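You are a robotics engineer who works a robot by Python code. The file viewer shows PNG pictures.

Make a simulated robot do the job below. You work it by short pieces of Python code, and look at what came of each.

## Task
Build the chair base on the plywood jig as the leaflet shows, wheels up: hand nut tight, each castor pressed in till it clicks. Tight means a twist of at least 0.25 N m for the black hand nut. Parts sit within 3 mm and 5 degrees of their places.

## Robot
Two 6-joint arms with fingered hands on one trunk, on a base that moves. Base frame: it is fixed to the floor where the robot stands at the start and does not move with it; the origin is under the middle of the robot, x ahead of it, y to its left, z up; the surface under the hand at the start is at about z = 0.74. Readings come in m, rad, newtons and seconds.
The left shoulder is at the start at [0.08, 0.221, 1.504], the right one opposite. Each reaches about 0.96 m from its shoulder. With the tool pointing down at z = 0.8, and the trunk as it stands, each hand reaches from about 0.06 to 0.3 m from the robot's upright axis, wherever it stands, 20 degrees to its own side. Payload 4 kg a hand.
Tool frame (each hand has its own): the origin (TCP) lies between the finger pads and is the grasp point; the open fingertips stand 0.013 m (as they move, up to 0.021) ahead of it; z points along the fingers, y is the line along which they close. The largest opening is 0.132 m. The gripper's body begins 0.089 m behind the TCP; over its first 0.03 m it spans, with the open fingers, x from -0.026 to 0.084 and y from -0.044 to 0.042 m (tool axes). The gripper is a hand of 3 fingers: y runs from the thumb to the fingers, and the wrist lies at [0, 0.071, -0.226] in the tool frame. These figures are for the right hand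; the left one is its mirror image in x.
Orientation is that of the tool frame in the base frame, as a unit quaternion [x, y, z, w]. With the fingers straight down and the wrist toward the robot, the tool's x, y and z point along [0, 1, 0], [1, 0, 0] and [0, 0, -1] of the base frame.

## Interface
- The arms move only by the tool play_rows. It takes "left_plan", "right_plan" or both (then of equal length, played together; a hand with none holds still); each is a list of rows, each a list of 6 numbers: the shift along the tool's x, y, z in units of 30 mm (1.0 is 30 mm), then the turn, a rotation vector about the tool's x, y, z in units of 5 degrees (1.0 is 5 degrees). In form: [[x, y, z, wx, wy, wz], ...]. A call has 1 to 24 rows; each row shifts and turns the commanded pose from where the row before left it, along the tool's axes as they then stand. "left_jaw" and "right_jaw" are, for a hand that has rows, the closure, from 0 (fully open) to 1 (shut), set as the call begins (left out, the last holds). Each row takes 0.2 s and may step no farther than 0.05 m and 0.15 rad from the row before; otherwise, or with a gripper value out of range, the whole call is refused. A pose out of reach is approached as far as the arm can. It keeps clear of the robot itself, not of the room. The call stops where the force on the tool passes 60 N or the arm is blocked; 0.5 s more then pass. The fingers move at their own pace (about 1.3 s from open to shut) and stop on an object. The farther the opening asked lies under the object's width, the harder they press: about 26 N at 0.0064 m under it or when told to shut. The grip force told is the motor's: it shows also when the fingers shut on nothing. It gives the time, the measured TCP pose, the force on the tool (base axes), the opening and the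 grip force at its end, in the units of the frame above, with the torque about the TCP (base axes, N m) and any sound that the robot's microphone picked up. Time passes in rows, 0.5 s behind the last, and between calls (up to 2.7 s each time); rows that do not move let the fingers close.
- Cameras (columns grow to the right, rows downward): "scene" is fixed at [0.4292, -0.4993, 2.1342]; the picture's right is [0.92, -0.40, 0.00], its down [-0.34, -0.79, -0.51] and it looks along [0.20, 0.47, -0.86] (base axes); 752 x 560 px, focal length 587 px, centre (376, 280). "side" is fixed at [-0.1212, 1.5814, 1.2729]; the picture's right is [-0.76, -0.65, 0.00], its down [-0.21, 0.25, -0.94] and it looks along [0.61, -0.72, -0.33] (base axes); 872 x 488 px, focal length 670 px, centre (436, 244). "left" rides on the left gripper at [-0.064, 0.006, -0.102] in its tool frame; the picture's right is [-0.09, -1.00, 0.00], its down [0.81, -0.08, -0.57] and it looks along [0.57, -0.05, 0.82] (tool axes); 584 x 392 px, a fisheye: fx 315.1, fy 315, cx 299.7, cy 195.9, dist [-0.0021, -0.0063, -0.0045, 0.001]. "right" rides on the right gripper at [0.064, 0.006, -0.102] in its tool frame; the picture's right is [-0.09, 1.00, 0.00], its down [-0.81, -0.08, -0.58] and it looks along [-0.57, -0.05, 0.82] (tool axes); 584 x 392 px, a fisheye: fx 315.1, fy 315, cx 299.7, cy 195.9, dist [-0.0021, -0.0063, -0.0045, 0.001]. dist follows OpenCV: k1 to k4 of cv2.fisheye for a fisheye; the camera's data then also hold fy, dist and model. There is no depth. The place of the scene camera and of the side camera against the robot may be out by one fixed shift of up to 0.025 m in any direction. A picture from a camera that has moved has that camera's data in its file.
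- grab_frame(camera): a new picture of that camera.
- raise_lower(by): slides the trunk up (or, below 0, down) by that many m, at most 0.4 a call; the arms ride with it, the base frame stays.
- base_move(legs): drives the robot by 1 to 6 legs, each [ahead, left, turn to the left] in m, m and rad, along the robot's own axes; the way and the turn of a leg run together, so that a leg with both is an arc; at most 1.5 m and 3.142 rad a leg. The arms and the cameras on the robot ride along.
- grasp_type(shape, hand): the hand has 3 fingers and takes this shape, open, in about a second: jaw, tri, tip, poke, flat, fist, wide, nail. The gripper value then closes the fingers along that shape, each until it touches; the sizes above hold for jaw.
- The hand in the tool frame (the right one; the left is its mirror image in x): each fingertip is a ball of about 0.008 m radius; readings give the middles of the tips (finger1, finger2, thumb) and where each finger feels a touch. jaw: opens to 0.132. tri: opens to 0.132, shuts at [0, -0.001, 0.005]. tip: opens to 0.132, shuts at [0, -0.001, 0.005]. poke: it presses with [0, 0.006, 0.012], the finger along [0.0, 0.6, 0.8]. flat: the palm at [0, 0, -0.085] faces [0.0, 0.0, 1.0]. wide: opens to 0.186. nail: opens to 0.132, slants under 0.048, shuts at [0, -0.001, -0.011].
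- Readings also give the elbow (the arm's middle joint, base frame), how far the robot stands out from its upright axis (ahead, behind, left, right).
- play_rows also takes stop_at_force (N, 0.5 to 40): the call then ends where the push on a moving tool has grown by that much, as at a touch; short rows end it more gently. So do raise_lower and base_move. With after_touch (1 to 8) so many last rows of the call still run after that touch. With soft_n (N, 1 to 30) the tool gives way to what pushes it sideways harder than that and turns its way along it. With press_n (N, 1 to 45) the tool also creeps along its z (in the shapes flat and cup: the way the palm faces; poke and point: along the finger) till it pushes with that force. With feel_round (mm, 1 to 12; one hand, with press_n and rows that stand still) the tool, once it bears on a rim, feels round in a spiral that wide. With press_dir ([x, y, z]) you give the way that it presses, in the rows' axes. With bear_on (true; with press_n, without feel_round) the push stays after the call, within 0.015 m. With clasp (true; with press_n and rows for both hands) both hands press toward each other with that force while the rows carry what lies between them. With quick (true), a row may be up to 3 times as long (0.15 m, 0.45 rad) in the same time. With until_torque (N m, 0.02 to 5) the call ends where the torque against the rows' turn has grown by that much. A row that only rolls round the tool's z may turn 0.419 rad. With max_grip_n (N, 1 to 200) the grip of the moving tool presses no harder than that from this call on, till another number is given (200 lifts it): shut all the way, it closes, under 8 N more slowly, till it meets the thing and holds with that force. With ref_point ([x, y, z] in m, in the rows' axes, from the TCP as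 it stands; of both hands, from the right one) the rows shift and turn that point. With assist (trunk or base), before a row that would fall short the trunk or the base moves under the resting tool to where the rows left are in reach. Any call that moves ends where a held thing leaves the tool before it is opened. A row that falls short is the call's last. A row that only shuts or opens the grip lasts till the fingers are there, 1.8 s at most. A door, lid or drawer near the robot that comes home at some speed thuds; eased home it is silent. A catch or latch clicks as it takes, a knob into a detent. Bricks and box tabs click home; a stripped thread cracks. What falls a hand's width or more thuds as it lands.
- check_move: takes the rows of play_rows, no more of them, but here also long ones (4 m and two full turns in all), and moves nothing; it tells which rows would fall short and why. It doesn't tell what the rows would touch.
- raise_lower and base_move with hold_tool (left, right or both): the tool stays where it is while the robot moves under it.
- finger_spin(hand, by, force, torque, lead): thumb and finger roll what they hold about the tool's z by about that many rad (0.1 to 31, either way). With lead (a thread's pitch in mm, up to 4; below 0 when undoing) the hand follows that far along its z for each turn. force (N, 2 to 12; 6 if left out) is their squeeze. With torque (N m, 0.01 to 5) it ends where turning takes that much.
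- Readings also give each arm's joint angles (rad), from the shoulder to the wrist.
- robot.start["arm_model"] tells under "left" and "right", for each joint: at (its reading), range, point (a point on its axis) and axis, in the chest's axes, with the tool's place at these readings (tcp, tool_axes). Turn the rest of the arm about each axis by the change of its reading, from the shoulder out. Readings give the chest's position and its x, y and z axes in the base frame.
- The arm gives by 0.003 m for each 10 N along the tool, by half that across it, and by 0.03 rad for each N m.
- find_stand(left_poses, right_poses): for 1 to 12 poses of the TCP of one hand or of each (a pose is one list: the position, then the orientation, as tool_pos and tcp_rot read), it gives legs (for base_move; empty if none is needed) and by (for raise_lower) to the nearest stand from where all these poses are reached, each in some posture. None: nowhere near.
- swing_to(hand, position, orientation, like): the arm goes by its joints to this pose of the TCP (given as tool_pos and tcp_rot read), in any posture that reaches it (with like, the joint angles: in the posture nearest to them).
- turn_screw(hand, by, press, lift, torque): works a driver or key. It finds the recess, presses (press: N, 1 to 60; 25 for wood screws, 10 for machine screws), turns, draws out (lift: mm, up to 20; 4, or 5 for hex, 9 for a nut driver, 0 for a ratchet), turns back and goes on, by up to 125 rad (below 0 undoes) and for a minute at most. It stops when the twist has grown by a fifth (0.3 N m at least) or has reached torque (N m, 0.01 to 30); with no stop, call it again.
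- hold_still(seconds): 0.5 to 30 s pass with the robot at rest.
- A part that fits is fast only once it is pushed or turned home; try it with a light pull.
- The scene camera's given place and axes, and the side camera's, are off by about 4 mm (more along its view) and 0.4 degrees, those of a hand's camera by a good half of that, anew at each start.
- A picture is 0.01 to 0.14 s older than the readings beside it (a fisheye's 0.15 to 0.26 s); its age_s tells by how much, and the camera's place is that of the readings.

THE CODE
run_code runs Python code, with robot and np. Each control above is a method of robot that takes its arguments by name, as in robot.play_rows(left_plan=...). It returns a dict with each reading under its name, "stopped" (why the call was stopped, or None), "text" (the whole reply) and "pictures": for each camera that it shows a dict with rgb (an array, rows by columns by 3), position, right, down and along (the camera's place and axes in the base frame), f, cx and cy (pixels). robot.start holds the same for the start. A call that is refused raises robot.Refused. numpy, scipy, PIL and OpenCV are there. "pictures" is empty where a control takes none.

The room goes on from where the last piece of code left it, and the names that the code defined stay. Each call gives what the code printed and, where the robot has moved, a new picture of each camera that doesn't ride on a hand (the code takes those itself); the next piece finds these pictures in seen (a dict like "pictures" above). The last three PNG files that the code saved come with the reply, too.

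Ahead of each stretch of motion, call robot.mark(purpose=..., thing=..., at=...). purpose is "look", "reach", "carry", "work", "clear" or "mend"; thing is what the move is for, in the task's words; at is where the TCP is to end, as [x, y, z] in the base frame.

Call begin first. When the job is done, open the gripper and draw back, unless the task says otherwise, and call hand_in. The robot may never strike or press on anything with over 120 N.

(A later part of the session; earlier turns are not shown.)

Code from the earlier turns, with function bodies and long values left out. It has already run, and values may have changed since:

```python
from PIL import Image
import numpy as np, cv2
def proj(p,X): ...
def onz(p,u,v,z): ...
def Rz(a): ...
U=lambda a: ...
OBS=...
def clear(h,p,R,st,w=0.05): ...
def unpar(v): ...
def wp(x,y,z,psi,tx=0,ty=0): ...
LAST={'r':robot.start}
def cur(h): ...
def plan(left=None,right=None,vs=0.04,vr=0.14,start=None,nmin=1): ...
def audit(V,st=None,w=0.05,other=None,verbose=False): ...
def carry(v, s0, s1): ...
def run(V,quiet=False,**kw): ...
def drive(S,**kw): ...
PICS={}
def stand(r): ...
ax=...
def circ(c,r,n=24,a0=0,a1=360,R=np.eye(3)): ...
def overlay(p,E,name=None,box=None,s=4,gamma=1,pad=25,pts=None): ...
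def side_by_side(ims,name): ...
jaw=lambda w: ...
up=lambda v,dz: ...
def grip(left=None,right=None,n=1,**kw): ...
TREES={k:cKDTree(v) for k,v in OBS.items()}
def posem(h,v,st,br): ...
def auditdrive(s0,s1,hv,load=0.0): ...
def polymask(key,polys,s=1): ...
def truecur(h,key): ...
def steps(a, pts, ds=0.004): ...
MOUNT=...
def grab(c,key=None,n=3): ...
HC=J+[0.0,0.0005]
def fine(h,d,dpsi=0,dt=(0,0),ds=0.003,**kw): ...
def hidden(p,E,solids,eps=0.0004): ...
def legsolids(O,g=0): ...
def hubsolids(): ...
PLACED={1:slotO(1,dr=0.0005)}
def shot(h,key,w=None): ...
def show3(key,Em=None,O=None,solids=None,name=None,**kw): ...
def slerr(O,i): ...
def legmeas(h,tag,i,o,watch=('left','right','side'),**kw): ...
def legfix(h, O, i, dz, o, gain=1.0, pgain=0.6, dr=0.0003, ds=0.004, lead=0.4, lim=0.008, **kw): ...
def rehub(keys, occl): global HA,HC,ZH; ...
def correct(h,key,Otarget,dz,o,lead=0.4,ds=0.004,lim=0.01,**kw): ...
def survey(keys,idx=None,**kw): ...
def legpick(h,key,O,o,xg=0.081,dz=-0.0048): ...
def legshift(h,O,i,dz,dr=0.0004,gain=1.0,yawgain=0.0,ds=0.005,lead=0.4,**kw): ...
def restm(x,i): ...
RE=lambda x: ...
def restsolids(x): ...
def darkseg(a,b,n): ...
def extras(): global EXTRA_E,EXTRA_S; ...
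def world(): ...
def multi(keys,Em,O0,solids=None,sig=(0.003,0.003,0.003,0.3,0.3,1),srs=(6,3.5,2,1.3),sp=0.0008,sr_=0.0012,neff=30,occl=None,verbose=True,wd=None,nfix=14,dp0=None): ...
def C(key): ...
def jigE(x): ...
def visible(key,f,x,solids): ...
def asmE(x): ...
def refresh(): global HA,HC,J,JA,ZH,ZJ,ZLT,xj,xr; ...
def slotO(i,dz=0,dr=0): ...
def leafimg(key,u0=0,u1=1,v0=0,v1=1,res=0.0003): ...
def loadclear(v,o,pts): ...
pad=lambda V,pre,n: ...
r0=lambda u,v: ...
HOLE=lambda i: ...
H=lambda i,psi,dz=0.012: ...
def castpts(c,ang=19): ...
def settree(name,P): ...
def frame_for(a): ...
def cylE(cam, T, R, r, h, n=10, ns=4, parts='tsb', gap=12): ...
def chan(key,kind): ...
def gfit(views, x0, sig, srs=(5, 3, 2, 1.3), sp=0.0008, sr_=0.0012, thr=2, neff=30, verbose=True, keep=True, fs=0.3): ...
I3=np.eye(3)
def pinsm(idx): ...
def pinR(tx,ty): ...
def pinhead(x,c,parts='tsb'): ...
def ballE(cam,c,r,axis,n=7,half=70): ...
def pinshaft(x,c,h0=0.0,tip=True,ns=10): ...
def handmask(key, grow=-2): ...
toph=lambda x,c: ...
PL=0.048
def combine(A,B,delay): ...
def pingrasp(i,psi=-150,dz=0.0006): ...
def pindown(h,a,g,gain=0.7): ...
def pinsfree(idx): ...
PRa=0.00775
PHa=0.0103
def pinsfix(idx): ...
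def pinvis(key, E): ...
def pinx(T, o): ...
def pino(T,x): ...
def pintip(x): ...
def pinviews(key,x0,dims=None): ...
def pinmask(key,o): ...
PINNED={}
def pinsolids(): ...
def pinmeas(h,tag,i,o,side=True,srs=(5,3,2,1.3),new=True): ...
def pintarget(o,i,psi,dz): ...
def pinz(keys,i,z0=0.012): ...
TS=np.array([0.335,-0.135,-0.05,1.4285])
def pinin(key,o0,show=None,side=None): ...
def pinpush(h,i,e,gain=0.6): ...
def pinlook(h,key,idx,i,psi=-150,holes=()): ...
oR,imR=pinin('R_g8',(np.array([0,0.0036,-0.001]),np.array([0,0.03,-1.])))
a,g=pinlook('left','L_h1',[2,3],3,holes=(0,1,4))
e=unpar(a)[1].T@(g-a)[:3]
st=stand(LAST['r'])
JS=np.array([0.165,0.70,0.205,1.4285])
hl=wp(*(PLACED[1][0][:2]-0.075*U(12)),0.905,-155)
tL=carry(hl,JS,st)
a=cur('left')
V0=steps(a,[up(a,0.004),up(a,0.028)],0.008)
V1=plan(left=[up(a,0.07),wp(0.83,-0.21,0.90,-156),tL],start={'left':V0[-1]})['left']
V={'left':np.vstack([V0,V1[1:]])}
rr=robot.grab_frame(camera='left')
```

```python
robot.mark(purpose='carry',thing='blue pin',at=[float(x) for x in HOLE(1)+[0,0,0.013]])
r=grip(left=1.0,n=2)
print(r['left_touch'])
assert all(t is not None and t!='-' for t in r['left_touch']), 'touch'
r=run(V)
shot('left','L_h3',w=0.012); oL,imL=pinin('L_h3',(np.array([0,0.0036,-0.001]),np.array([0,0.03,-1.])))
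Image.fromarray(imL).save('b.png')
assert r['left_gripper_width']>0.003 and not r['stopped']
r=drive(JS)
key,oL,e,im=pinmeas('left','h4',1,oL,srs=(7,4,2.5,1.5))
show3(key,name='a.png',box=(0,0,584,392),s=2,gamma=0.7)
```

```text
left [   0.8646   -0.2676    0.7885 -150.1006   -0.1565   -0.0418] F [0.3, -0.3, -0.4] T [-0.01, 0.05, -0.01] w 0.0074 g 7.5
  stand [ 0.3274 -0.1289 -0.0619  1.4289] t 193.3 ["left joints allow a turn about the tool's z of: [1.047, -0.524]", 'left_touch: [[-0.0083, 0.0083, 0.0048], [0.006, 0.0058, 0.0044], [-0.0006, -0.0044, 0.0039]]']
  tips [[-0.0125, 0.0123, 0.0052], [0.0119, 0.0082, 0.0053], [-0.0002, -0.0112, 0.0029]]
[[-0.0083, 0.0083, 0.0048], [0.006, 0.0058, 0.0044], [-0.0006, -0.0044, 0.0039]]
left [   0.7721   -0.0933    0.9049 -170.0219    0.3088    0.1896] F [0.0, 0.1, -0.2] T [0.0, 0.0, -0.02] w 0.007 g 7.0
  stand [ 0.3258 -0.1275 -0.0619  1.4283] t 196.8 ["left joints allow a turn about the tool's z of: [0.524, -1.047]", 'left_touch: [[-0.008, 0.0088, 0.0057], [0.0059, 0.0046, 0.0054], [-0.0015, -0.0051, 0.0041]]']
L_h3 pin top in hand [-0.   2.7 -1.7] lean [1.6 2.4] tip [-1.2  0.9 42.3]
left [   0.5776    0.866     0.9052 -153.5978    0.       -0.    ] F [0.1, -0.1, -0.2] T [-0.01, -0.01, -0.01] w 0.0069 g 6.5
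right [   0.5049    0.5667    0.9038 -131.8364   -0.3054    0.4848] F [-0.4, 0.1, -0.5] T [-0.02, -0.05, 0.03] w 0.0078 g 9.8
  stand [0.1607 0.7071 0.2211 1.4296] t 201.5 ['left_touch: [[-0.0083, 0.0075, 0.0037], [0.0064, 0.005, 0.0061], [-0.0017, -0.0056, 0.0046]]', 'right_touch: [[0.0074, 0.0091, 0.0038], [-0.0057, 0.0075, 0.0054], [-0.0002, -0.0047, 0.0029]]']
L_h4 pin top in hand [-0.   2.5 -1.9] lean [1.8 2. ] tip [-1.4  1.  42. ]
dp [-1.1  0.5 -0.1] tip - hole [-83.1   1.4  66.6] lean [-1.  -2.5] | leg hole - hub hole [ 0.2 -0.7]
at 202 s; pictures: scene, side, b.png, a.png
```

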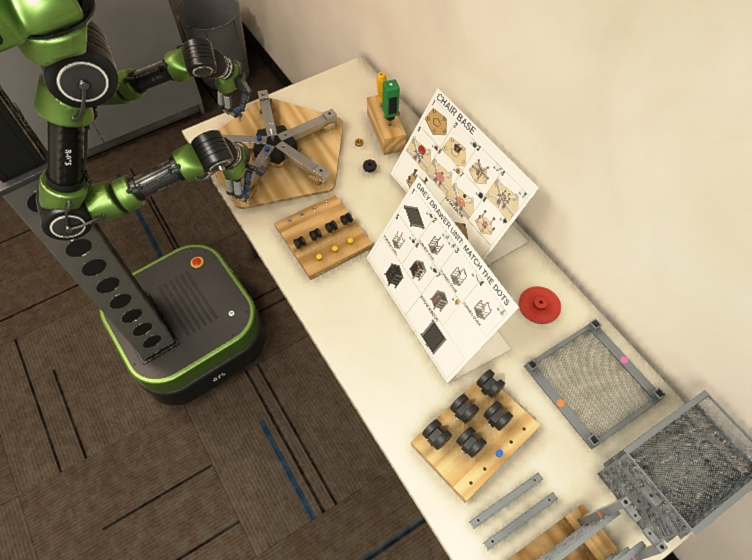

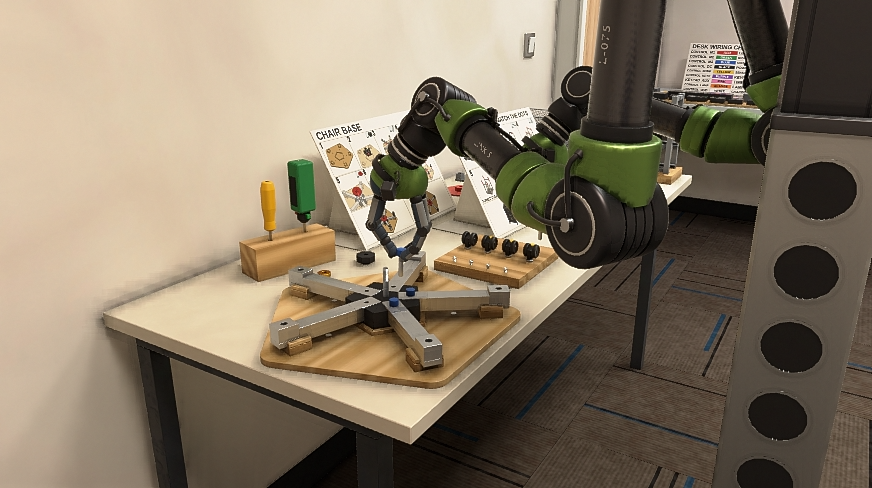

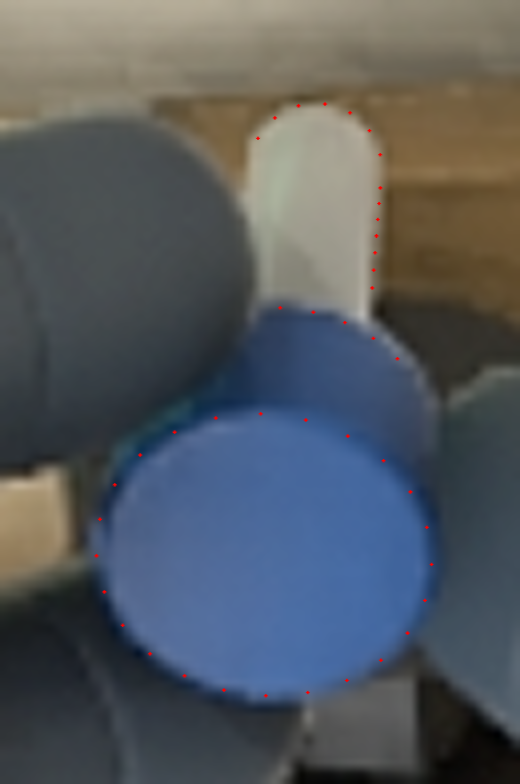

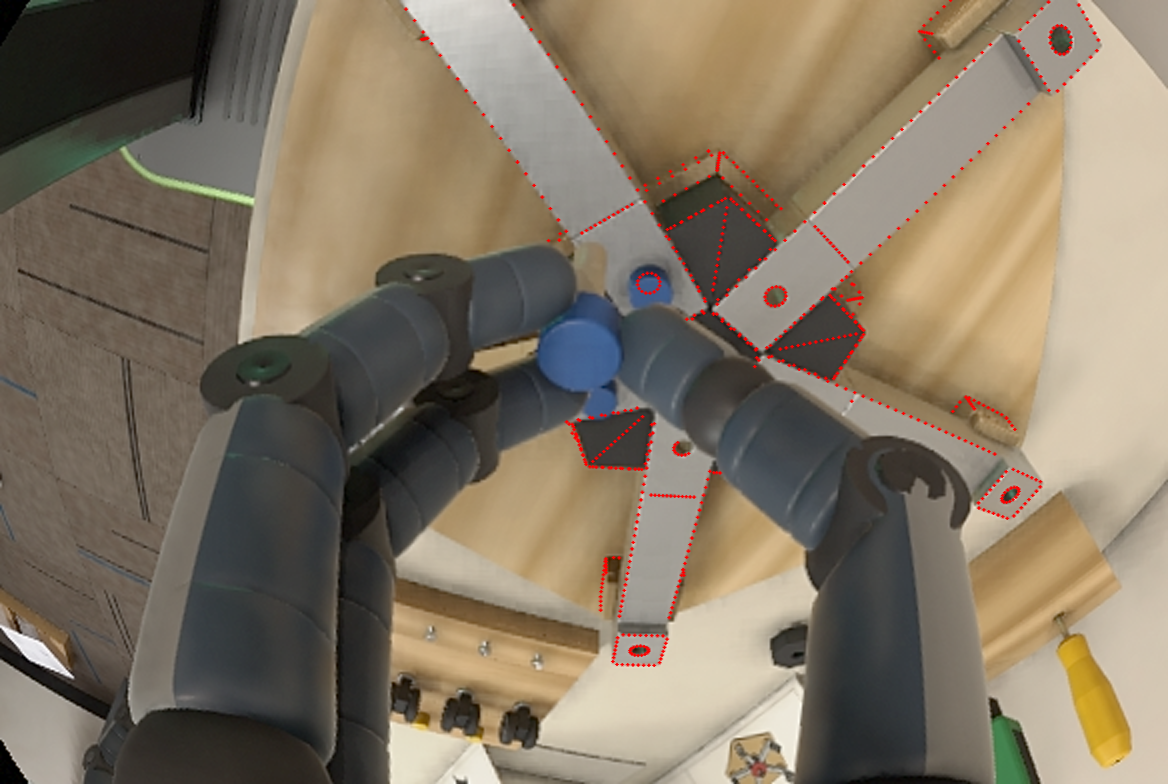

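```python
t=pintarget(oL,1,-159,0.008); a=truecur('left',key)
m=up(t,0.025); m[:2]+=0.12*(a[:2]-t[:2])
V=plan(left=[m,t],start={'left':a},vs=0.024); audit(V,w=0.01)
r=run(V)
key,oL,e,im=pinmeas('left','h5',1,oL)
show3(key,name='a.png',box=(170,30,420,220),s=5,gamma=0.7)
```

```text
left: 7 rows, joint margin 0.47 (row 4, joint 5), max step 0.08, clear 0.276 yellow (row 7), end q [-0.44  0.1   1.64 -0.35 -1.17 -2.51]
   arm gap 0.181 (row 0)
left [   0.6626    0.8654    0.8466 -158.8105   -1.2055   -2.3685] F [0.7, -0.2, -0.3] T [0.0, 0.06, -0.02] w 0.0075 g 6.8
  stand [0.1583 0.7082 0.2211 1.43  ] t 203.4 ["left joints allow a turn about the tool's z of: [0.349, -1.571]", 'left_touch: [[-0.0079, 0.0074, 0.0044], [0.0057, 0.0048, 0.0049], [-0.0009, -0.0046, 0.0045]]']
L_h5 pin top in hand [-0.   2.3 -1.8] lean [0.9 0.9] tip [-0.7  1.6 42.2]
dp [-1.8 -1.1  1.6] tip - hole [ 0.7 -2.9 10.4] lean [0.7 1.3] | leg hole - hub hole [ 0.  -0.7]
at 203 s; pictures: scene, side, a.png
```

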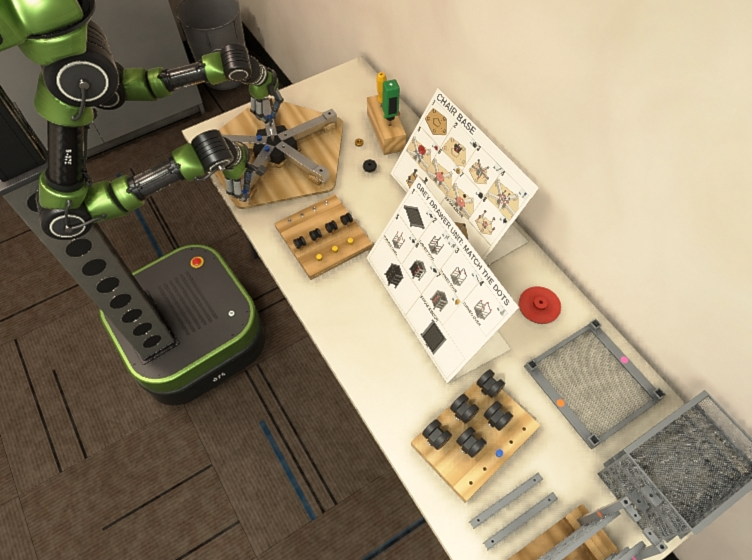

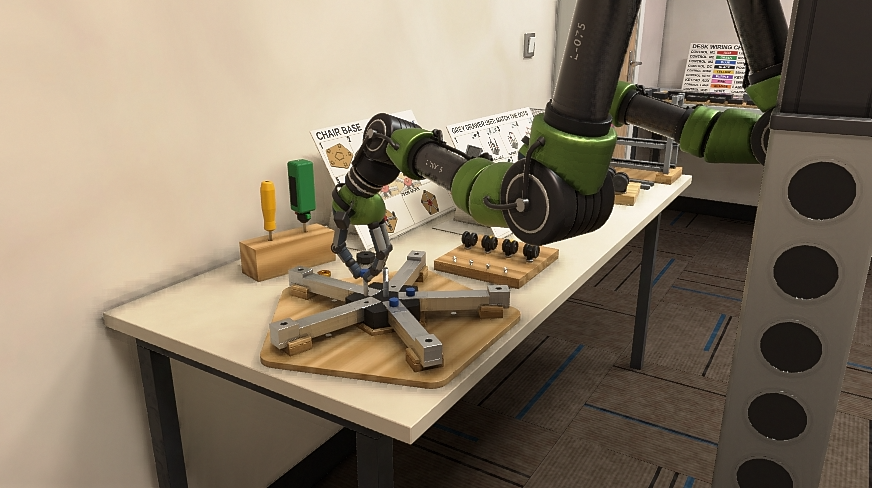

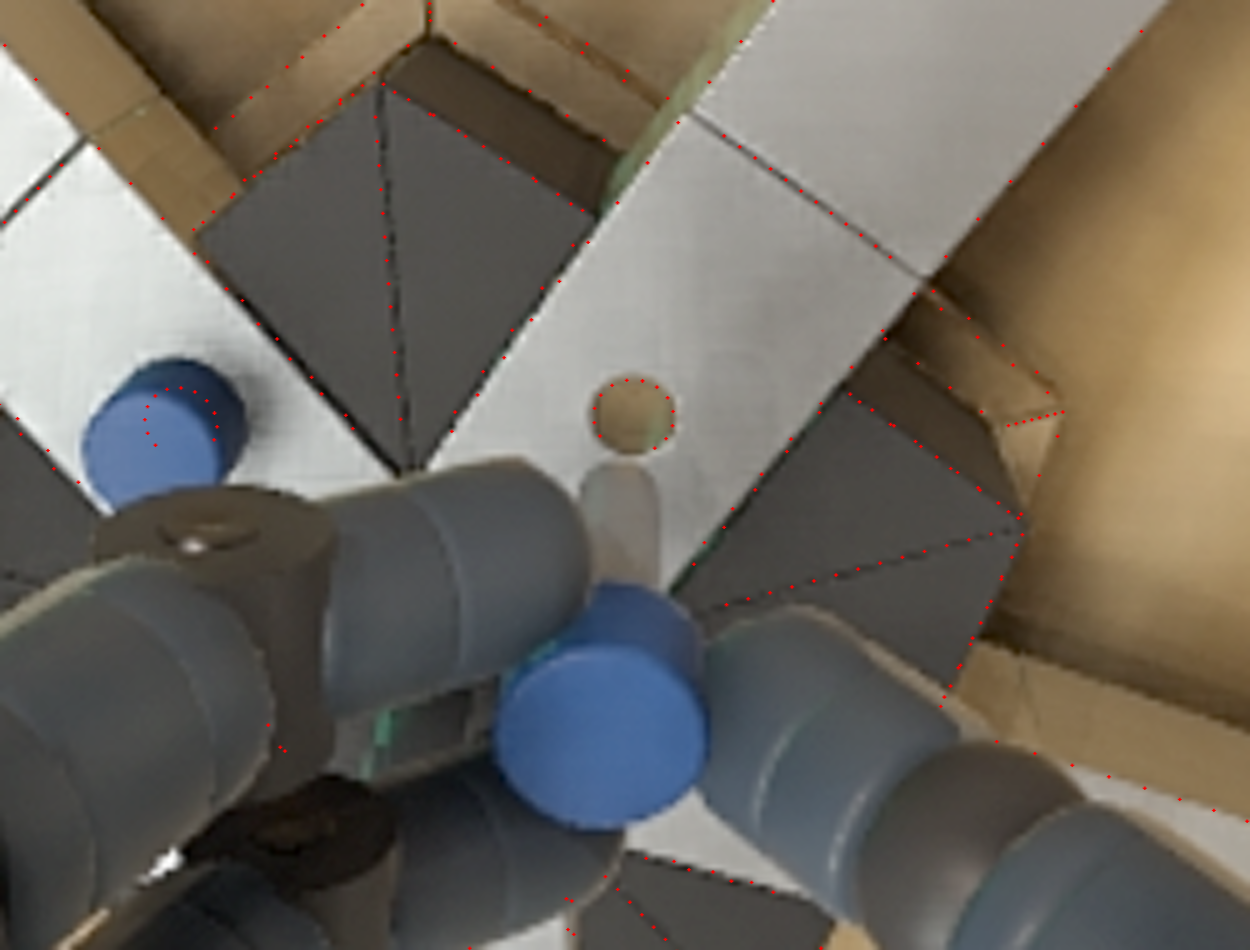

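```python
def pinshift(h,e,dz=0.004,gain=0.75):
    a=cur(h); d=np.r_[-gain*e[:2],dz-e[2]]; assert np.hypot(*d[:2])<0.006 and -0.015<d[2]<0.002
    m=a+np.r_[d[:2],0.4*d[2],0,0,0]; return run({h:steps(a,[m,a+np.r_[d,0,0,0]],0.005)},quiet=True)
def pinpush(h,i,e,o,gain=0.5):
    off=HOLE(i)[:2]-PLACED[i][0][:2]; a=cur(h); d1=-gain*e[:2]+0.2*off; d2=-gain*e[:2]+0.4*off; assert np.hypot(*d2)<0.003 and 0<e[2]<0.013
    depth=min(0.034,o[0][2]+PL-0.0165)   # fingertips stay about 3 mm above the leg
    P=[a+np.r_[d1,-0.5*e[2],0,0,0],a+np.r_[d2,-e[2]-0.02,0,0,0],a+np.r_[d2,-e[2]-depth,0,0,0]]
    robot.mark(purpose='work',thing='blue pin',at=[float(x) for x in HOLE(i)+[0,0,0.016]])
    return run({h:steps(a,P,0.005)},stop_at_force=4)
r=pinshift('left',e)
key,oL,e,im=pinmeas('left','h6',1,oL)
assert np.hypot(*e[:2])<0.0016
r=pinpush('left',1,e,oL)
key,o_,e,im=pinmeas('left','h7',1,oL)
show3(key,name='a.png',box=(170,30,420,220),s=5,gamma=0.7)
```

```text
L_h6 pin top in hand [-0.   2.2 -2. ] lean [1.4 1. ] tip [-1.1  1.5 42. ]
dp [-0.2  0.1 -0.5] tip - hole [1.1 0.8 2.8] lean [0.7 0.8] | leg hole - hub hole [ 0.  -0.7]
left [   0.6603    0.8687    0.8091 -158.7159   -1.1095   -2.4356] F [1.3, -1.1, 1.7] T [-0.03, 0.0, 0.03] w 0.0076 g 7.3
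  stand [0.1584 0.708  0.2211 1.43  ] t 206.3 ["left joints allow a turn about the tool's z of: [0.349, -1.745]", 'left_touch: [[-0.0077, 0.007, 0.0038], [0.0061, 0.0052, 0.0052], [-0.0006, -0.0053, 0.0033]]']
L_h7 pin top in hand [-0.1  2.3 -2. ] lean [-0.2  0.9] tip [ 0.1  1.6 42. ]
dp [-0.1 -0.5  2.1] tip - hole [  0.   -0.9 -26.3] lean [0.1 2.3] | leg hole - hub hole [ 0.2 -0.1]
at 206 s; pictures: scene, side, a.png
```

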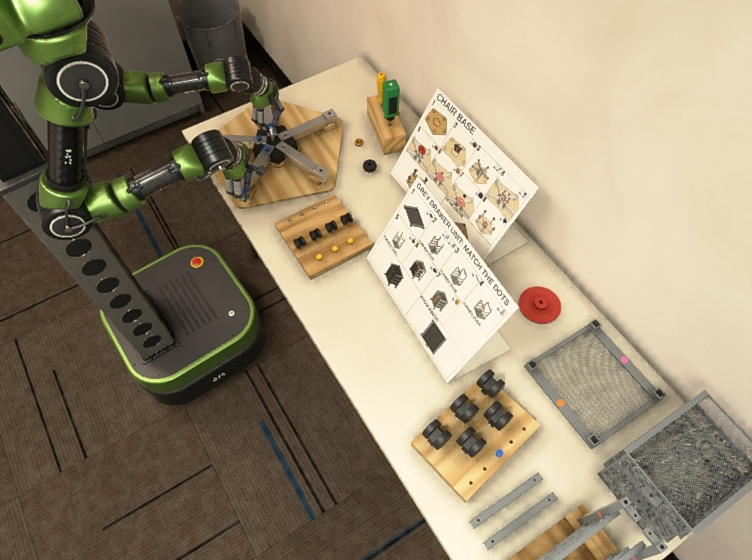

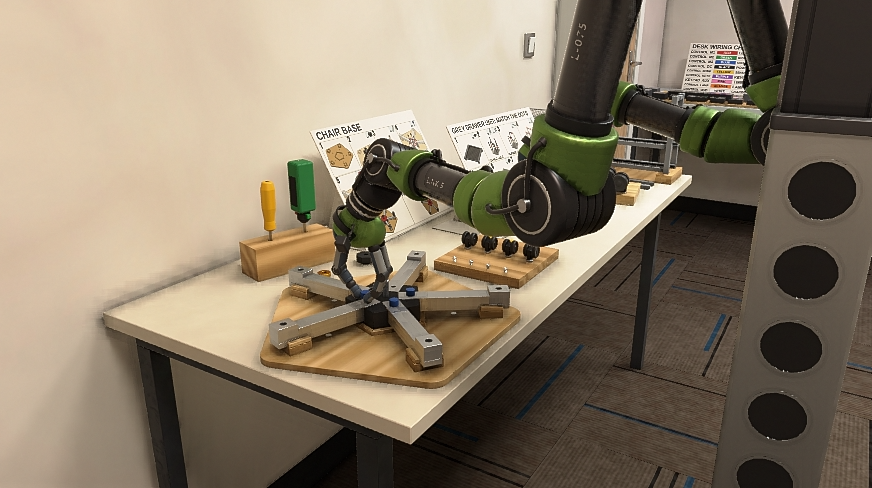

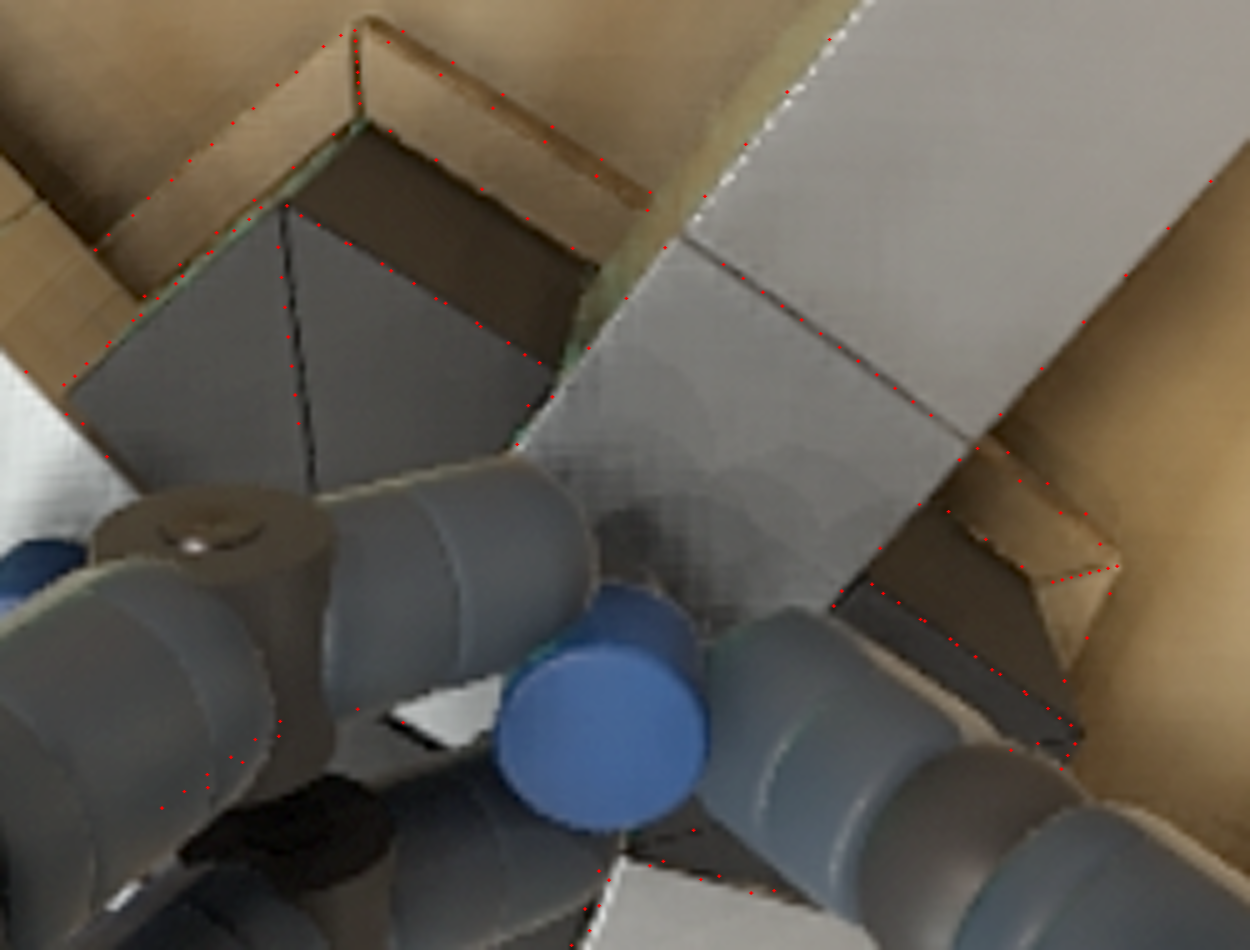

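```python
r=fine('left',[0.0002,-0.0005,-0.0045],ds=0.005,stop_at_force=4)
key,o_,e,im=pinmeas('left','h8',1,oL)
assert e[2]<-0.0285
robot.mark(purpose='clear',thing='blue pin',at=[float(x) for x in cur('left')[:3]])
r=grip(left=jaw(0.021),n=1)
shot('left','L_h9'); grab('side','D_h9')
x=pinz(['L_h9'],1); PINNED[1]=x[:2]
ims=[overlay(C(k),cylE(C(k)['position'],x,I3,PRa,PHa),None,s=s,pad=25,gamma=0.8) for k,s in (('L_h9',7),('D_h9',11))]
side_by_side(ims,'a.png')
```

```text
STOPPED: stopped in row 1 (left hand): the force on the tool changed by as much as was asked; the commanded pose now lies on the row's line, as far along as the tool got
left [   0.6595    0.8691    0.8055 -158.7159   -1.0449   -2.341 ] F [0.7, 0.3, 0.2] T [0.01, 0.02, 0.01] w 0.007 g 8.3
  stand [0.1586 0.708  0.2211 1.4299] t 207.3 ["left joints allow a turn about the tool's z of: [0.349, -1.745]", "stopped in row 1 (left hand): the force on the tool changed by as much as was asked; the commanded pose now lies on the row's line, as far along as the tool got", 'left_touch: [[-0.0074, 0.0079, 0.0041], [0.0057, 0.0064, 0.0047], [-0.0014, -0.0059, 0.006]]']
L_h8 pin top in hand [-0.   2.8 -1.6] lean [-0.1  1.5] tip [ 0.   1.6 42.4]
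dp [ 0.3 -0.6 -0.3] tip - hole [ -0.2  -1.1 -32.1] lean [-0.4  1.8] | leg hole - hub hole [0.5 0.1]
left [   0.6592    0.869     0.8052 -158.7159   -1.0449   -2.341 ] F [0.2, 0.2, 1.7] T [-0.01, -0.02, 0.06] w 0.0214 g 0.1
  stand [0.1583 0.7082 0.2211 1.43  ] t 209.0 ["left joints allow a turn about the tool's z of: [0.349, -1.745]", 'left_touch: [-, -, [-0.0042, -0.0218, 0.0144]]']
  tips [[-0.0115, 0.0178, 0.0058], [0.0117, 0.0185, 0.0055], [-0.0007, -0.0203, 0.0041]]
pin 1 top over leg 10.1 mm off hub hole [ 0.3 -0.2]
at 209 s; pictures: scene, side, a.png
```

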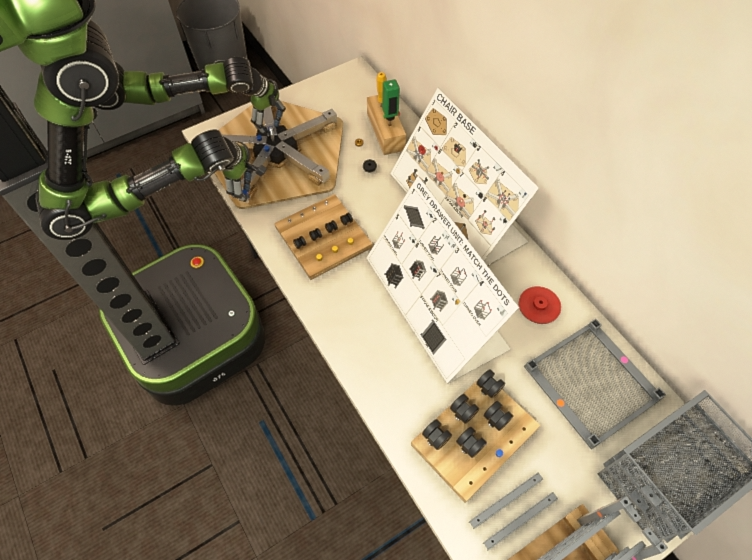

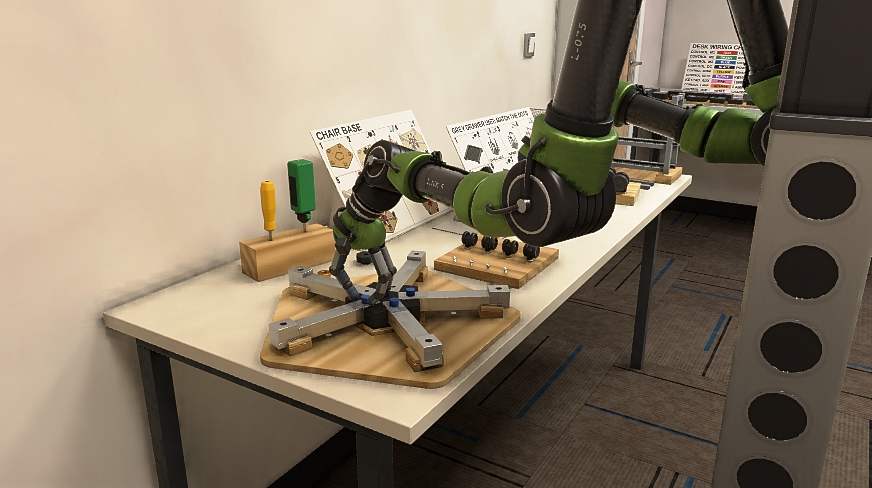

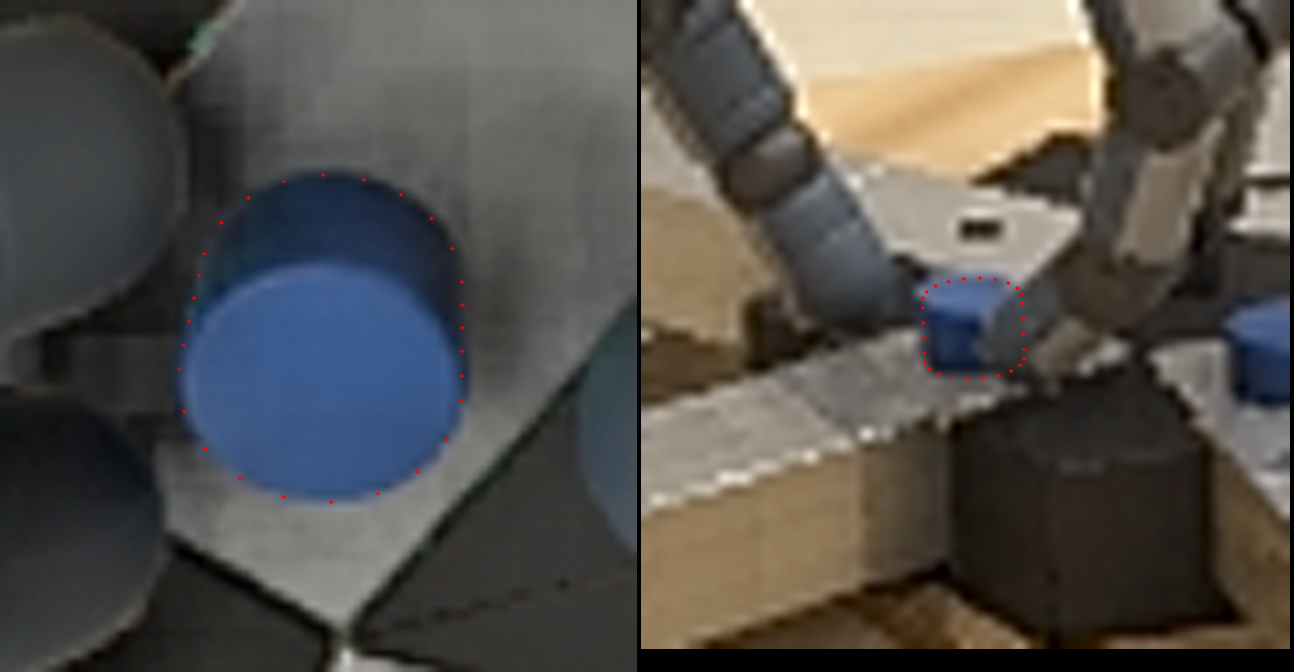

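```python
grab('scene','S_h9',n=8)
ims=[overlay(C('S_h9'),None,None,box=(510,275,570,335),s=10,gamma=0.8),overlay(C('Da'),None,None,box=(435,170,475,210),s=12,gamma=0.8),overlay(C('R_g5'),None,None,box=(0,190,45,260),s=8,gamma=0.8)]
side_by_side(ims,'a.png')
Pp=np.array([1.125,0.02,0.755])
for k,p in PICS.items():
    c=C(k); v=Pp-c['position']; uv=proj(c,Pp[None])[0]; H_,W_=c['rgb'].shape[:2]
    if v@c['along']>0 and 0<uv[0]<W_ and 0<uv[1]<H_ and p['cam'] in MOUNT:
        px=c['rgb'][max(0,int(uv[1])-4):int(uv[1])+5,max(0,int(uv[0])-4):int(uv[0])+5].reshape(-1,3).astype(int); red=((px[:,0]-px[:,1])>70).mean()
        if red>0.1: print(k,uv.round(0),round(np.linalg.norm(v),2),round(red,2))
im=leafimg('D0',0,1,0,1,0.0004) if 'D0' in PICS else None
Image.fromarray(im).save('b.png')
```

```text
at 209 s; pictures: a.png, b.png
```

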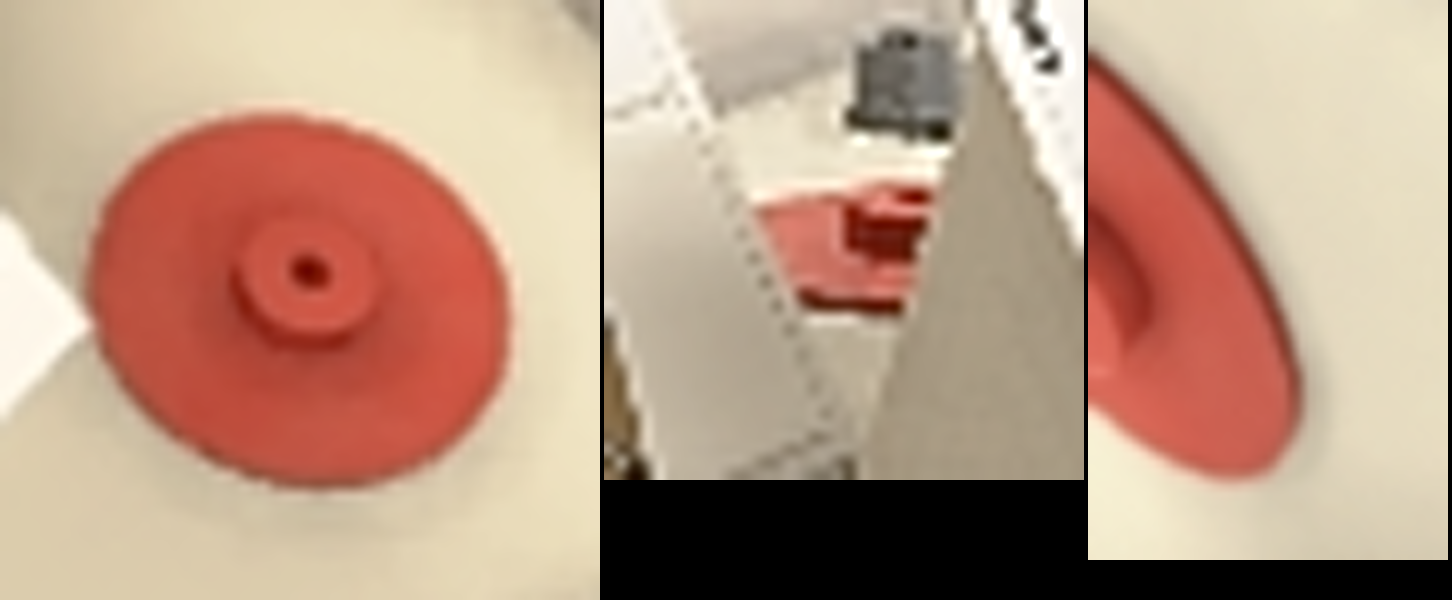

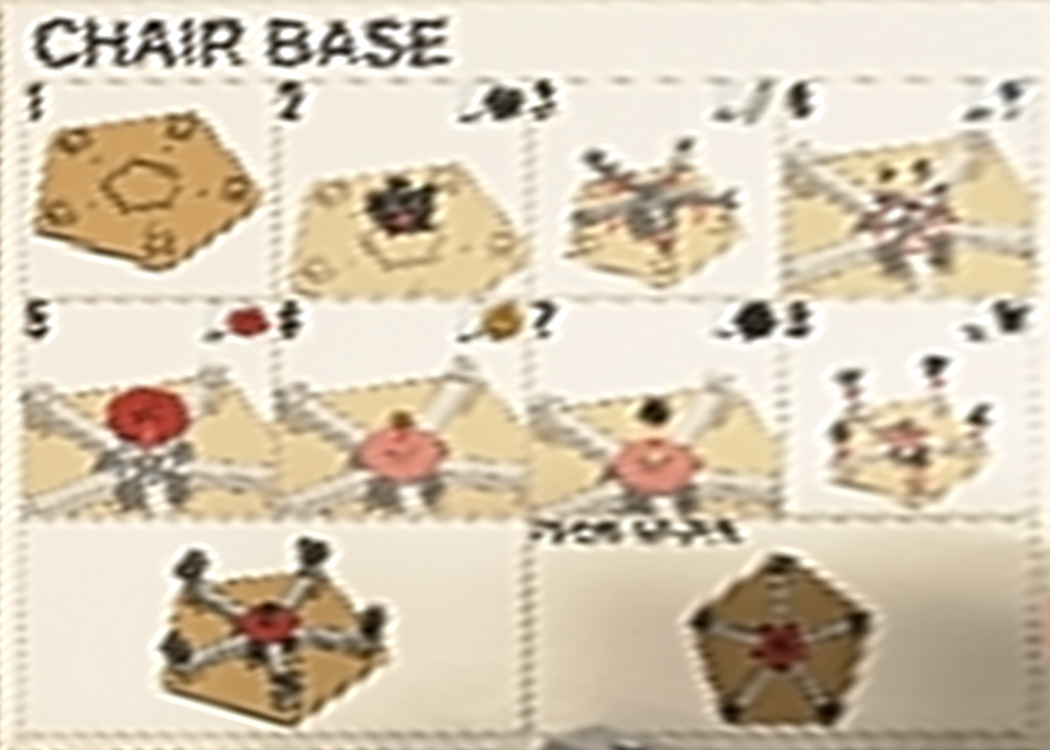

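```python
ZT=0.742
def plateE(x,c,parts=('disc','boss','hole')):
    E=[]; R=pinR(*x[8:10]) if len(x)>8 else I3; B=np.r_[x[:3]]
    if 'disc' in parts: E.append(cylE(c,B+R[:,2]*x[4],R,x[3],x[4],n=22,parts='tb'))
    if 'boss' in parts: E.append(cylE(c,B+R[:,2]*x[6],R,x[5],x[6]-x[4],n=10,parts='nb'))
    if 'hole' in parts: E.append(circ(B+R[:,2]*x[6],x[7],10,R=R))
    return np.vstack(E)
p0=onz(C('S_h9'),540,305,0.746); print(p0)
x0=np.r_[p0[:2],ZT,0.056,0.004,0.019,0.02,0.0055]
polymask('R_g5',[np.array([(0,245),(14,245),(14,392),(0,392)])]) if False else None
xpl=gfit([('S_h9','red',lambda x,c:plateE(x,c,('disc',))),('S_h9','rgb',lambda x,c:plateE(x,c,('boss','hole'))),('R_g5','red',lambda x,c:plateE(x,c,('disc',))),('R_e3','red',lambda x,c:plateE(x,c,('disc',)))],x0,[0.004,0.004,0.0005,0.002,0.002,0.002,0.005,0.001],sp=0.001,sr_=0.002)
ims=[overlay(C(k),plateE(xpl,C(k)['position']),None,box=b,s=s,gamma=0.8) for k,b,s in (('S_h9',(510,275,570,335),9),('Da',(435,170,475,210),12),('R_g5',(0,190,45,260),8))]
side_by_side(ims,'a.png')
for k in ('leafD','leafC','wall','basket'): print(k,OBS[k].min(0).round(3),OBS[k].max(0).round(3))
import matplotlib; matplotlib.use('Agg'); import matplotlib.pyplot as plt
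fig,ax=plt.subplots(figsize=(10,10))
for k,P in OBS.items(): ax.scatter(-P[:,1],P[:,0],c=P[:,2],s=2,vmin=0.74,vmax=1.05,cmap='jet')
ax.add_patch(plt.Circle((-xpl[1],xpl[0]),xpl[3],color='r')); ax.set_xlim(-1.1,0.8); ax.set_ylim(0,1.5); ax.set_aspect('equal'); ax.grid(); fig.savefig('b.png',dpi=100,bbox_inches='tight')
```

```text
[1.1234 0.023  0.746 ]
gfit [1.1243, 0.0247, 0.7421, 0.0549, 0.0039, 0.0168, 0.014, 0.0046] 
  sd [0.0009, 0.0008, 0.0005, 0.0002, 0.0005, 0.0003, 0.0007, 0.0003] {'S_h9': [-0.2, 0.1, -0.0], 'R_g5': [0.5, -0.5, -0.2], 'R_e3': [-0.1, 0.0, -0.1]} [('S_h9', 44, 0.06), ('S_h9', 30, 0.2), ('R_g5', 22, 0.08), ('R_e3', 10, 0.05)]
leafD [ 0.756 -0.079  0.744] [0.99  0.356 1.009]
leafC [0.941 0.179 0.744] [1.192 0.619 1.01 ]
wall [ 1.069 -0.693  0.744] [1.384 1.307 1.497]
basket [ 0.977 -0.665  0.744] [ 1.321 -0.321  0.977]
Traceback (most recent call last):
  File "code148", line 15, in <module>
    import matplotlib; matplotlib.use('Agg'); import matplotlib.pyplot as plt
    ^^^^^^^^^^^^^^^^^
ModuleNotFoundError: No module named 'matplotlib'
at 209 s; pictures: a.png
```

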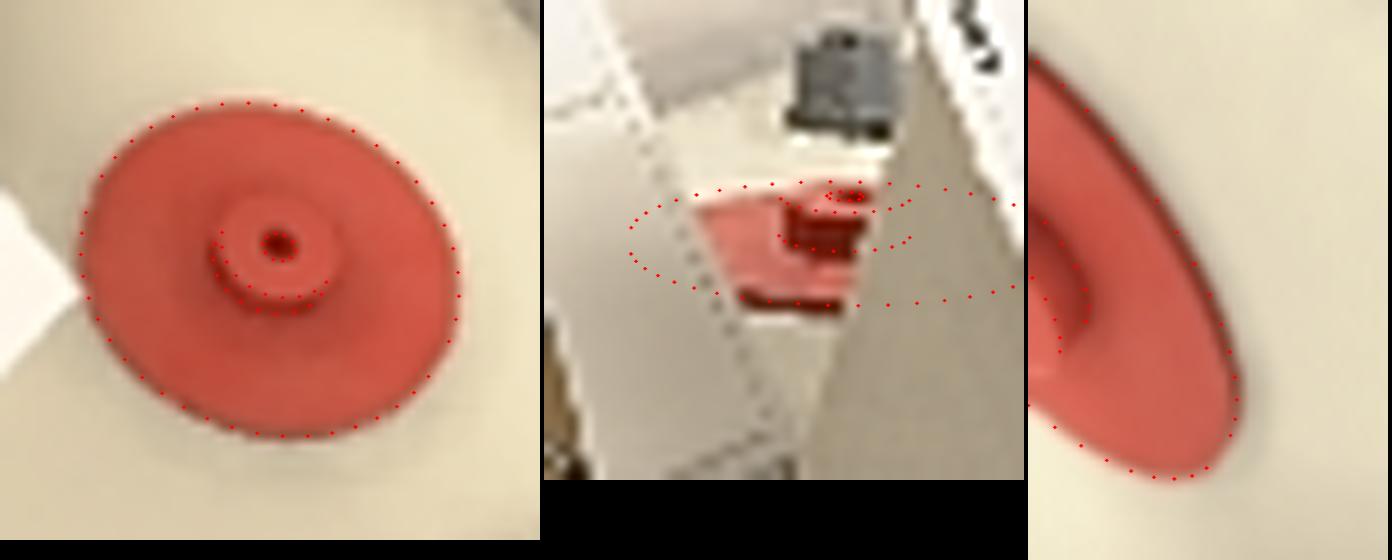

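```python
PLT=np.array([xpl[0],xpl[1],ZT+0.004+0.0144])
def legclear2(st):
    o=[]
    for L in ((0.47,0.99),(0.75,-0.60)):
        q=Rz(-st[2])[:2,:2]@(np.array(L)-st[:2]); d=np.maximum(np.abs(q)-(np.array([0.29,0.295])-0.08),0); o.append(np.linalg.norm(d)-0.08-0.035)
    return min(o)
import time; t0=time.time(); res=[]
for h in ('right','left'):
 for e_ in (0.19,0.23):
  for y in np.arange(-0.55,-0.1,0.075):
    x=(0.553-e_-0.154*y)/0.988
    for hd in ((0.155,0.4,0.6,0.8,1.0) if h=='right' else (-0.6,-0.3,0,0.3)):
      if legclear2(np.array([x,y,hd]))<0.02: continue
      for z in (1.2,1.28,1.36):
        st=np.array([x,y,hd,z])
        for psi in (-135,-115,-95):
            v=wp(*PLT,psi); m=posem(h,v,st,-1)
            if m<0.12: continue
            c=clear(h,*unpar(v),st); res.append((min(m/4,c[0]),h,e_,st,psi,m,c))
res.sort(key=lambda t:-t[0]); print(time.time()-t0,len(res))
for t in res[:25]: print(round(t[0],3),t[1],t[2],t[3].round(3),t[4],round(t[5],2),round(t[6][0],3),t[6][1])
```

```text
1.0595166683197021 466
0.051 right 0.19 [ 0.43 -0.4   1.    1.28] -95 0.4 0.051 leafD
0.049 right 0.23 [ 0.389 -0.4    1.     1.2  ] -95 0.4 0.049 leafD
0.048 right 0.19 [ 0.43 -0.4   0.8   1.2 ] -95 0.35 0.048 rack
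0.048 right 0.19 [ 0.418 -0.325  0.6    1.2  ] -95 0.33 0.048 leafD
0.045 right 0.23 [ 0.389 -0.4    1.     1.28 ] -95 0.23 0.045 leafD
0.043 right 0.19 [ 0.418 -0.325  0.8    1.28 ] -95 0.39 0.043 leafD
0.041 right 0.19 [ 0.43 -0.4   0.8   1.2 ] -115 0.24 0.041 leafD
0.041 right 0.23 [ 0.378 -0.325  0.8    1.2  ] -95 0.39 0.041 leafD
0.04 right 0.19 [ 0.418 -0.325  1.     1.28 ] -95 0.54 0.04 leafD
0.039 right 0.23 [ 0.401 -0.475  1.     1.2  ] -115 0.23 0.039 leafD
0.037 right 0.23 [ 0.378 -0.325  0.8    1.28 ] -95 0.21 0.037 leafD
0.037 right 0.23 [ 0.378 -0.325  1.     1.36 ] -95 0.18 0.037 leafD
0.037 right 0.19 [ 0.418 -0.325  1.     1.36 ] -95 0.37 0.037 leafD
0.036 right 0.19 [ 0.43 -0.4   0.8   1.28] -115 0.25 0.036 leafD
0.035 right 0.19 [ 0.406 -0.25   0.6    1.2  ] -95 0.49 0.035 castors
0.035 right 0.19 [ 0.406 -0.25   0.4    1.2  ] -95 0.27 0.035 leafD
0.035 right 0.19 [ 0.43 -0.4   1.    1.36] -95 0.14 0.054 leafD
0.035 right 0.19 [ 0.43 -0.4   0.8   1.28] -95 0.14 0.055 leafD
0.034 right 0.19 [ 0.43 -0.4   1.    1.28] -115 0.31 0.034 leafD
0.034 right 0.23 [ 0.389 -0.4    1.     1.2  ] -115 0.31 0.034 leafD
0.033 right 0.19 [ 0.43 -0.4   1.    1.36] -115 0.25 0.033 leafD
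0.033 right 0.23 [ 0.389 -0.4    0.8    1.2  ] -95 0.13 0.049 leafD
0.032 right 0.19 [ 0.418 -0.325  0.6    1.2  ] -115 0.33 0.032 leafD
0.032 right 0.23 [ 0.389 -0.4    0.8    1.2  ] -115 0.25 0.032 leafD
0.032 right 0.19 [ 0.418 -0.325  0.8    1.36 ] -95 0.13 0.048 leafD
at 209 s; pictures: none, as the robot has not moved
```

```python
from scipy.optimize import minimize
def plscore(u,verbose=False):
    e_,y,hd,z,psi=u; x=(0.553-e_-0.154*y)/0.988; st=np.array([x,y,hd,z]); o=[]
    for v in (wp(*PLT,psi),up(wp(*PLT,psi),0.04),wp(1.06,-0.10,0.84,psi-10),wp(0.97,-0.21,0.88,psi-20)):
        m=posem('right',v,st,-1); c=clear('right',*unpar(v),st,0.045) if m>-1 else (-1,''); o+=[m/4,c[0]]
        if verbose: print('  ',v[:4].round(3),round(m,2),round(c[0],3),c[1])
    o.append(legclear2(st)+0.03); return min(o),st
rng=np.random.default_rng(0)
for emin in (0.19,0.22):
    best=[]
    for i in range(2500):
        u=np.array([emin,rng.uniform(-0.5,-0.22),rng.uniform(0.3,1.3),rng.uniform(1.15,1.43),rng.uniform(-110,-40)]); best.append((plscore(u)[0],u))
    best.sort(key=lambda t:-t[0])
    for s,u in best[:6]: print(round(s,3),u.round(3),plscore(u)[1].round(3))
    plscore(best[0][1],True)
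```

```text
0.048 [  0.19   -0.364   1.189   1.412 -84.954] [ 0.424 -0.364  1.189  1.412]
0.047 [  0.19   -0.377   1.244   1.418 -92.862] [ 0.426 -0.377  1.244  1.418]
0.046 [  0.19   -0.306   0.885   1.355 -73.598] [ 0.415 -0.306  0.885  1.355]
0.045 [  0.19   -0.364   1.141   1.362 -70.555] [ 0.424 -0.364  1.141  1.362]
0.044 [  0.19   -0.337   1.034   1.385 -89.17 ] [ 0.42  -0.337  1.034  1.385]
0.043 [  0.19   -0.294   0.961   1.388 -79.878] [ 0.413 -0.294  0.961  1.388]
   [  1.124   0.025   0.76  -84.954] 0.19 0.052 leafD
   [  1.124   0.025   0.8   -84.954] 0.35 0.058 wall
   [  1.06   -0.1     0.84  -94.954] 0.63 0.075 leafD
   [   0.97    -0.21     0.88  -104.954] 0.51 0.05 rack
0.044 [  0.22   -0.377   1.223   1.355 -77.538] [ 0.396 -0.377  1.223  1.355]
0.042 [  0.22   -0.391   1.276   1.358 -82.541] [ 0.398 -0.391  1.276  1.358]
0.042 [  0.22   -0.36    1.241   1.361 -68.527] [ 0.393 -0.36   1.241  1.361]
0.042 [  0.22   -0.338   1.039   1.35  -83.396] [ 0.39  -0.338  1.039  1.35 ]
0.042 [  0.22   -0.323   0.899   1.3   -77.815] [ 0.387 -0.323  0.899  1.3  ]
0.041 [  0.22   -0.33    0.985   1.365 -93.11 ] [ 0.388 -0.33   0.985  1.365]
   [  1.124   0.025   0.76  -77.538] 0.21 0.044 leafD
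   [  1.124   0.025   0.8   -77.538] 0.34 0.049 leafD
   [  1.06   -0.1     0.84  -87.538] 0.45 0.075 leafD
   [  0.97   -0.21    0.88  -97.538] 0.29 0.057 rack
at 209 s; pictures: none, as the robot has not moved
```

```python
st=stand(LAST['r'])
shot('right','R_i0',w=0.012); oR,im=pinin('R_i0',oR)
t=pintarget(oR,0,-98,0.008)
aL=cur('left'); aR=cur('right')
WL=wp(0.715,-0.02,0.89,-150); w=carry(WL,TS,st)
VL=plan(left=[up(aL,0.035),wp(0.61,0.89,0.882,-148),w],vs=0.036)['left']
m=up(t,0.03); m[:2]+=0.06*(aR[:2]-t[:2])
VR=plan(right=[wp(0.65,0.72,0.895,-110),m,t],vs=0.034)['right']
V=combine(('left',VL),('right',VR),1); audit(V,w=0.02)
print('stud',min(np.hypot(*(v[:2]-HC)) for v in VR),[ (round(np.hypot(*(v[:2]-HC)),3),round(v[2],3)) for v in VR[-7:]])
```

```text
R_i0 pin top in hand [ 0.   3.7 -1.1] lean [-0.4  1.7] tip [ 0.4  2.4 42.9]
left: 14 rows, joint margin 0.40 (row 9, joint 2), max step 0.11, clear 0.269 holder (row 0), end q [-0.49 -0.3   2.16 -0.6  -1.5  -2.15]
right: 14 rows, joint margin 0.19 (row 0, joint 2), max step 0.12, clear 0.201 green (row 14), end q [-0.35  0.26  1.42  0.52 -1.26  2.24]
   arm gap 0.111 (row 12)
stud 0.032043670822724385 [(np.float64(0.122), np.float64(0.897)), (np.float64(0.093), np.float64(0.894)), (np.float64(0.064), np.float64(0.89)), (np.float64(0.039), np.float64(0.885)), (np.float64(0.032), np.float64(0.875)), (np.float64(0.04), np.float64(0.856)), (np.float64(0.044), np.float64(0.846))]
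at 209 s; pictures: none, as the robot has not moved
```

```python
m=up(t,0.028); m[:2]+=[0.001,-0.008]
VR=plan(right=[wp(0.67,0.72,0.895,-110),m,t],vs=0.034)['right']
V=combine(('left',VL),('right',VR),1); audit(V,w=0.02); print('stud',min(np.hypot(*(v[:2]-HC)) for v in VR))
robot.mark(purpose='carry',thing='blue pin',at=[float(x) for x in HOLE(0)+[0,0,0.016]])
r=run(V)
key,oR,e,im=pinmeas('right','i1',0,oR)
show3(key,name='a.png',box=(190,30,440,220),s=5,gamma=0.7)
```

```text
left: 14 rows, joint margin 0.40 (row 9, joint 2), max step 0.11, clear 0.269 holder (row 0), end q [-0.49 -0.3   2.16 -0.6  -1.5  -2.15]
right: 14 rows, joint margin 0.19 (row 0, joint 2), max step 0.11, clear 0.197 green (row 11), end q [-0.35  0.26  1.42  0.52 -1.26  2.24]
   arm gap 0.113 (row 14)
stud 0.04321389933357935
left [   0.4934    0.9201    0.8917 -134.6668   -0.106     0.0435] F [-0.3, 0.2, -0.3] T [0.01, -0.01, 0.01] w 0.0203 g 0.1
right [  0.6953   0.8352   0.8465 -97.7958  -0.3298  -1.4701] F [-1.4, -0.1, 0.4] T [0.02, 0.03, 0.01] w 0.0078 g 9.9
  stand [0.1589 0.7087 0.2211 1.4294] t 213.1 ["left joints allow a turn about the tool's z of: [0.698, -0.698]", "right joints allow a turn about the tool's z of: [0.524, -1.396]", 'right_touch: [[0.0068, 0.009, 0.0036], [-0.0064, 0.0072, 0.0045], [0.0007, -0.0033, 0.0029]]']
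R_i1 pin top in hand [-0.   3.9 -1. ] lean [-0.2  1.1] tip [ 0.1  3.1 43. ]
dp [-0.9  0.9 -1.4] tip - hole [ 1.  -0.4  7.8] lean [0.1 0.4] | leg hole - hub hole [-0.4  0.1]
at 213 s; pictures: scene, side, a.png
```

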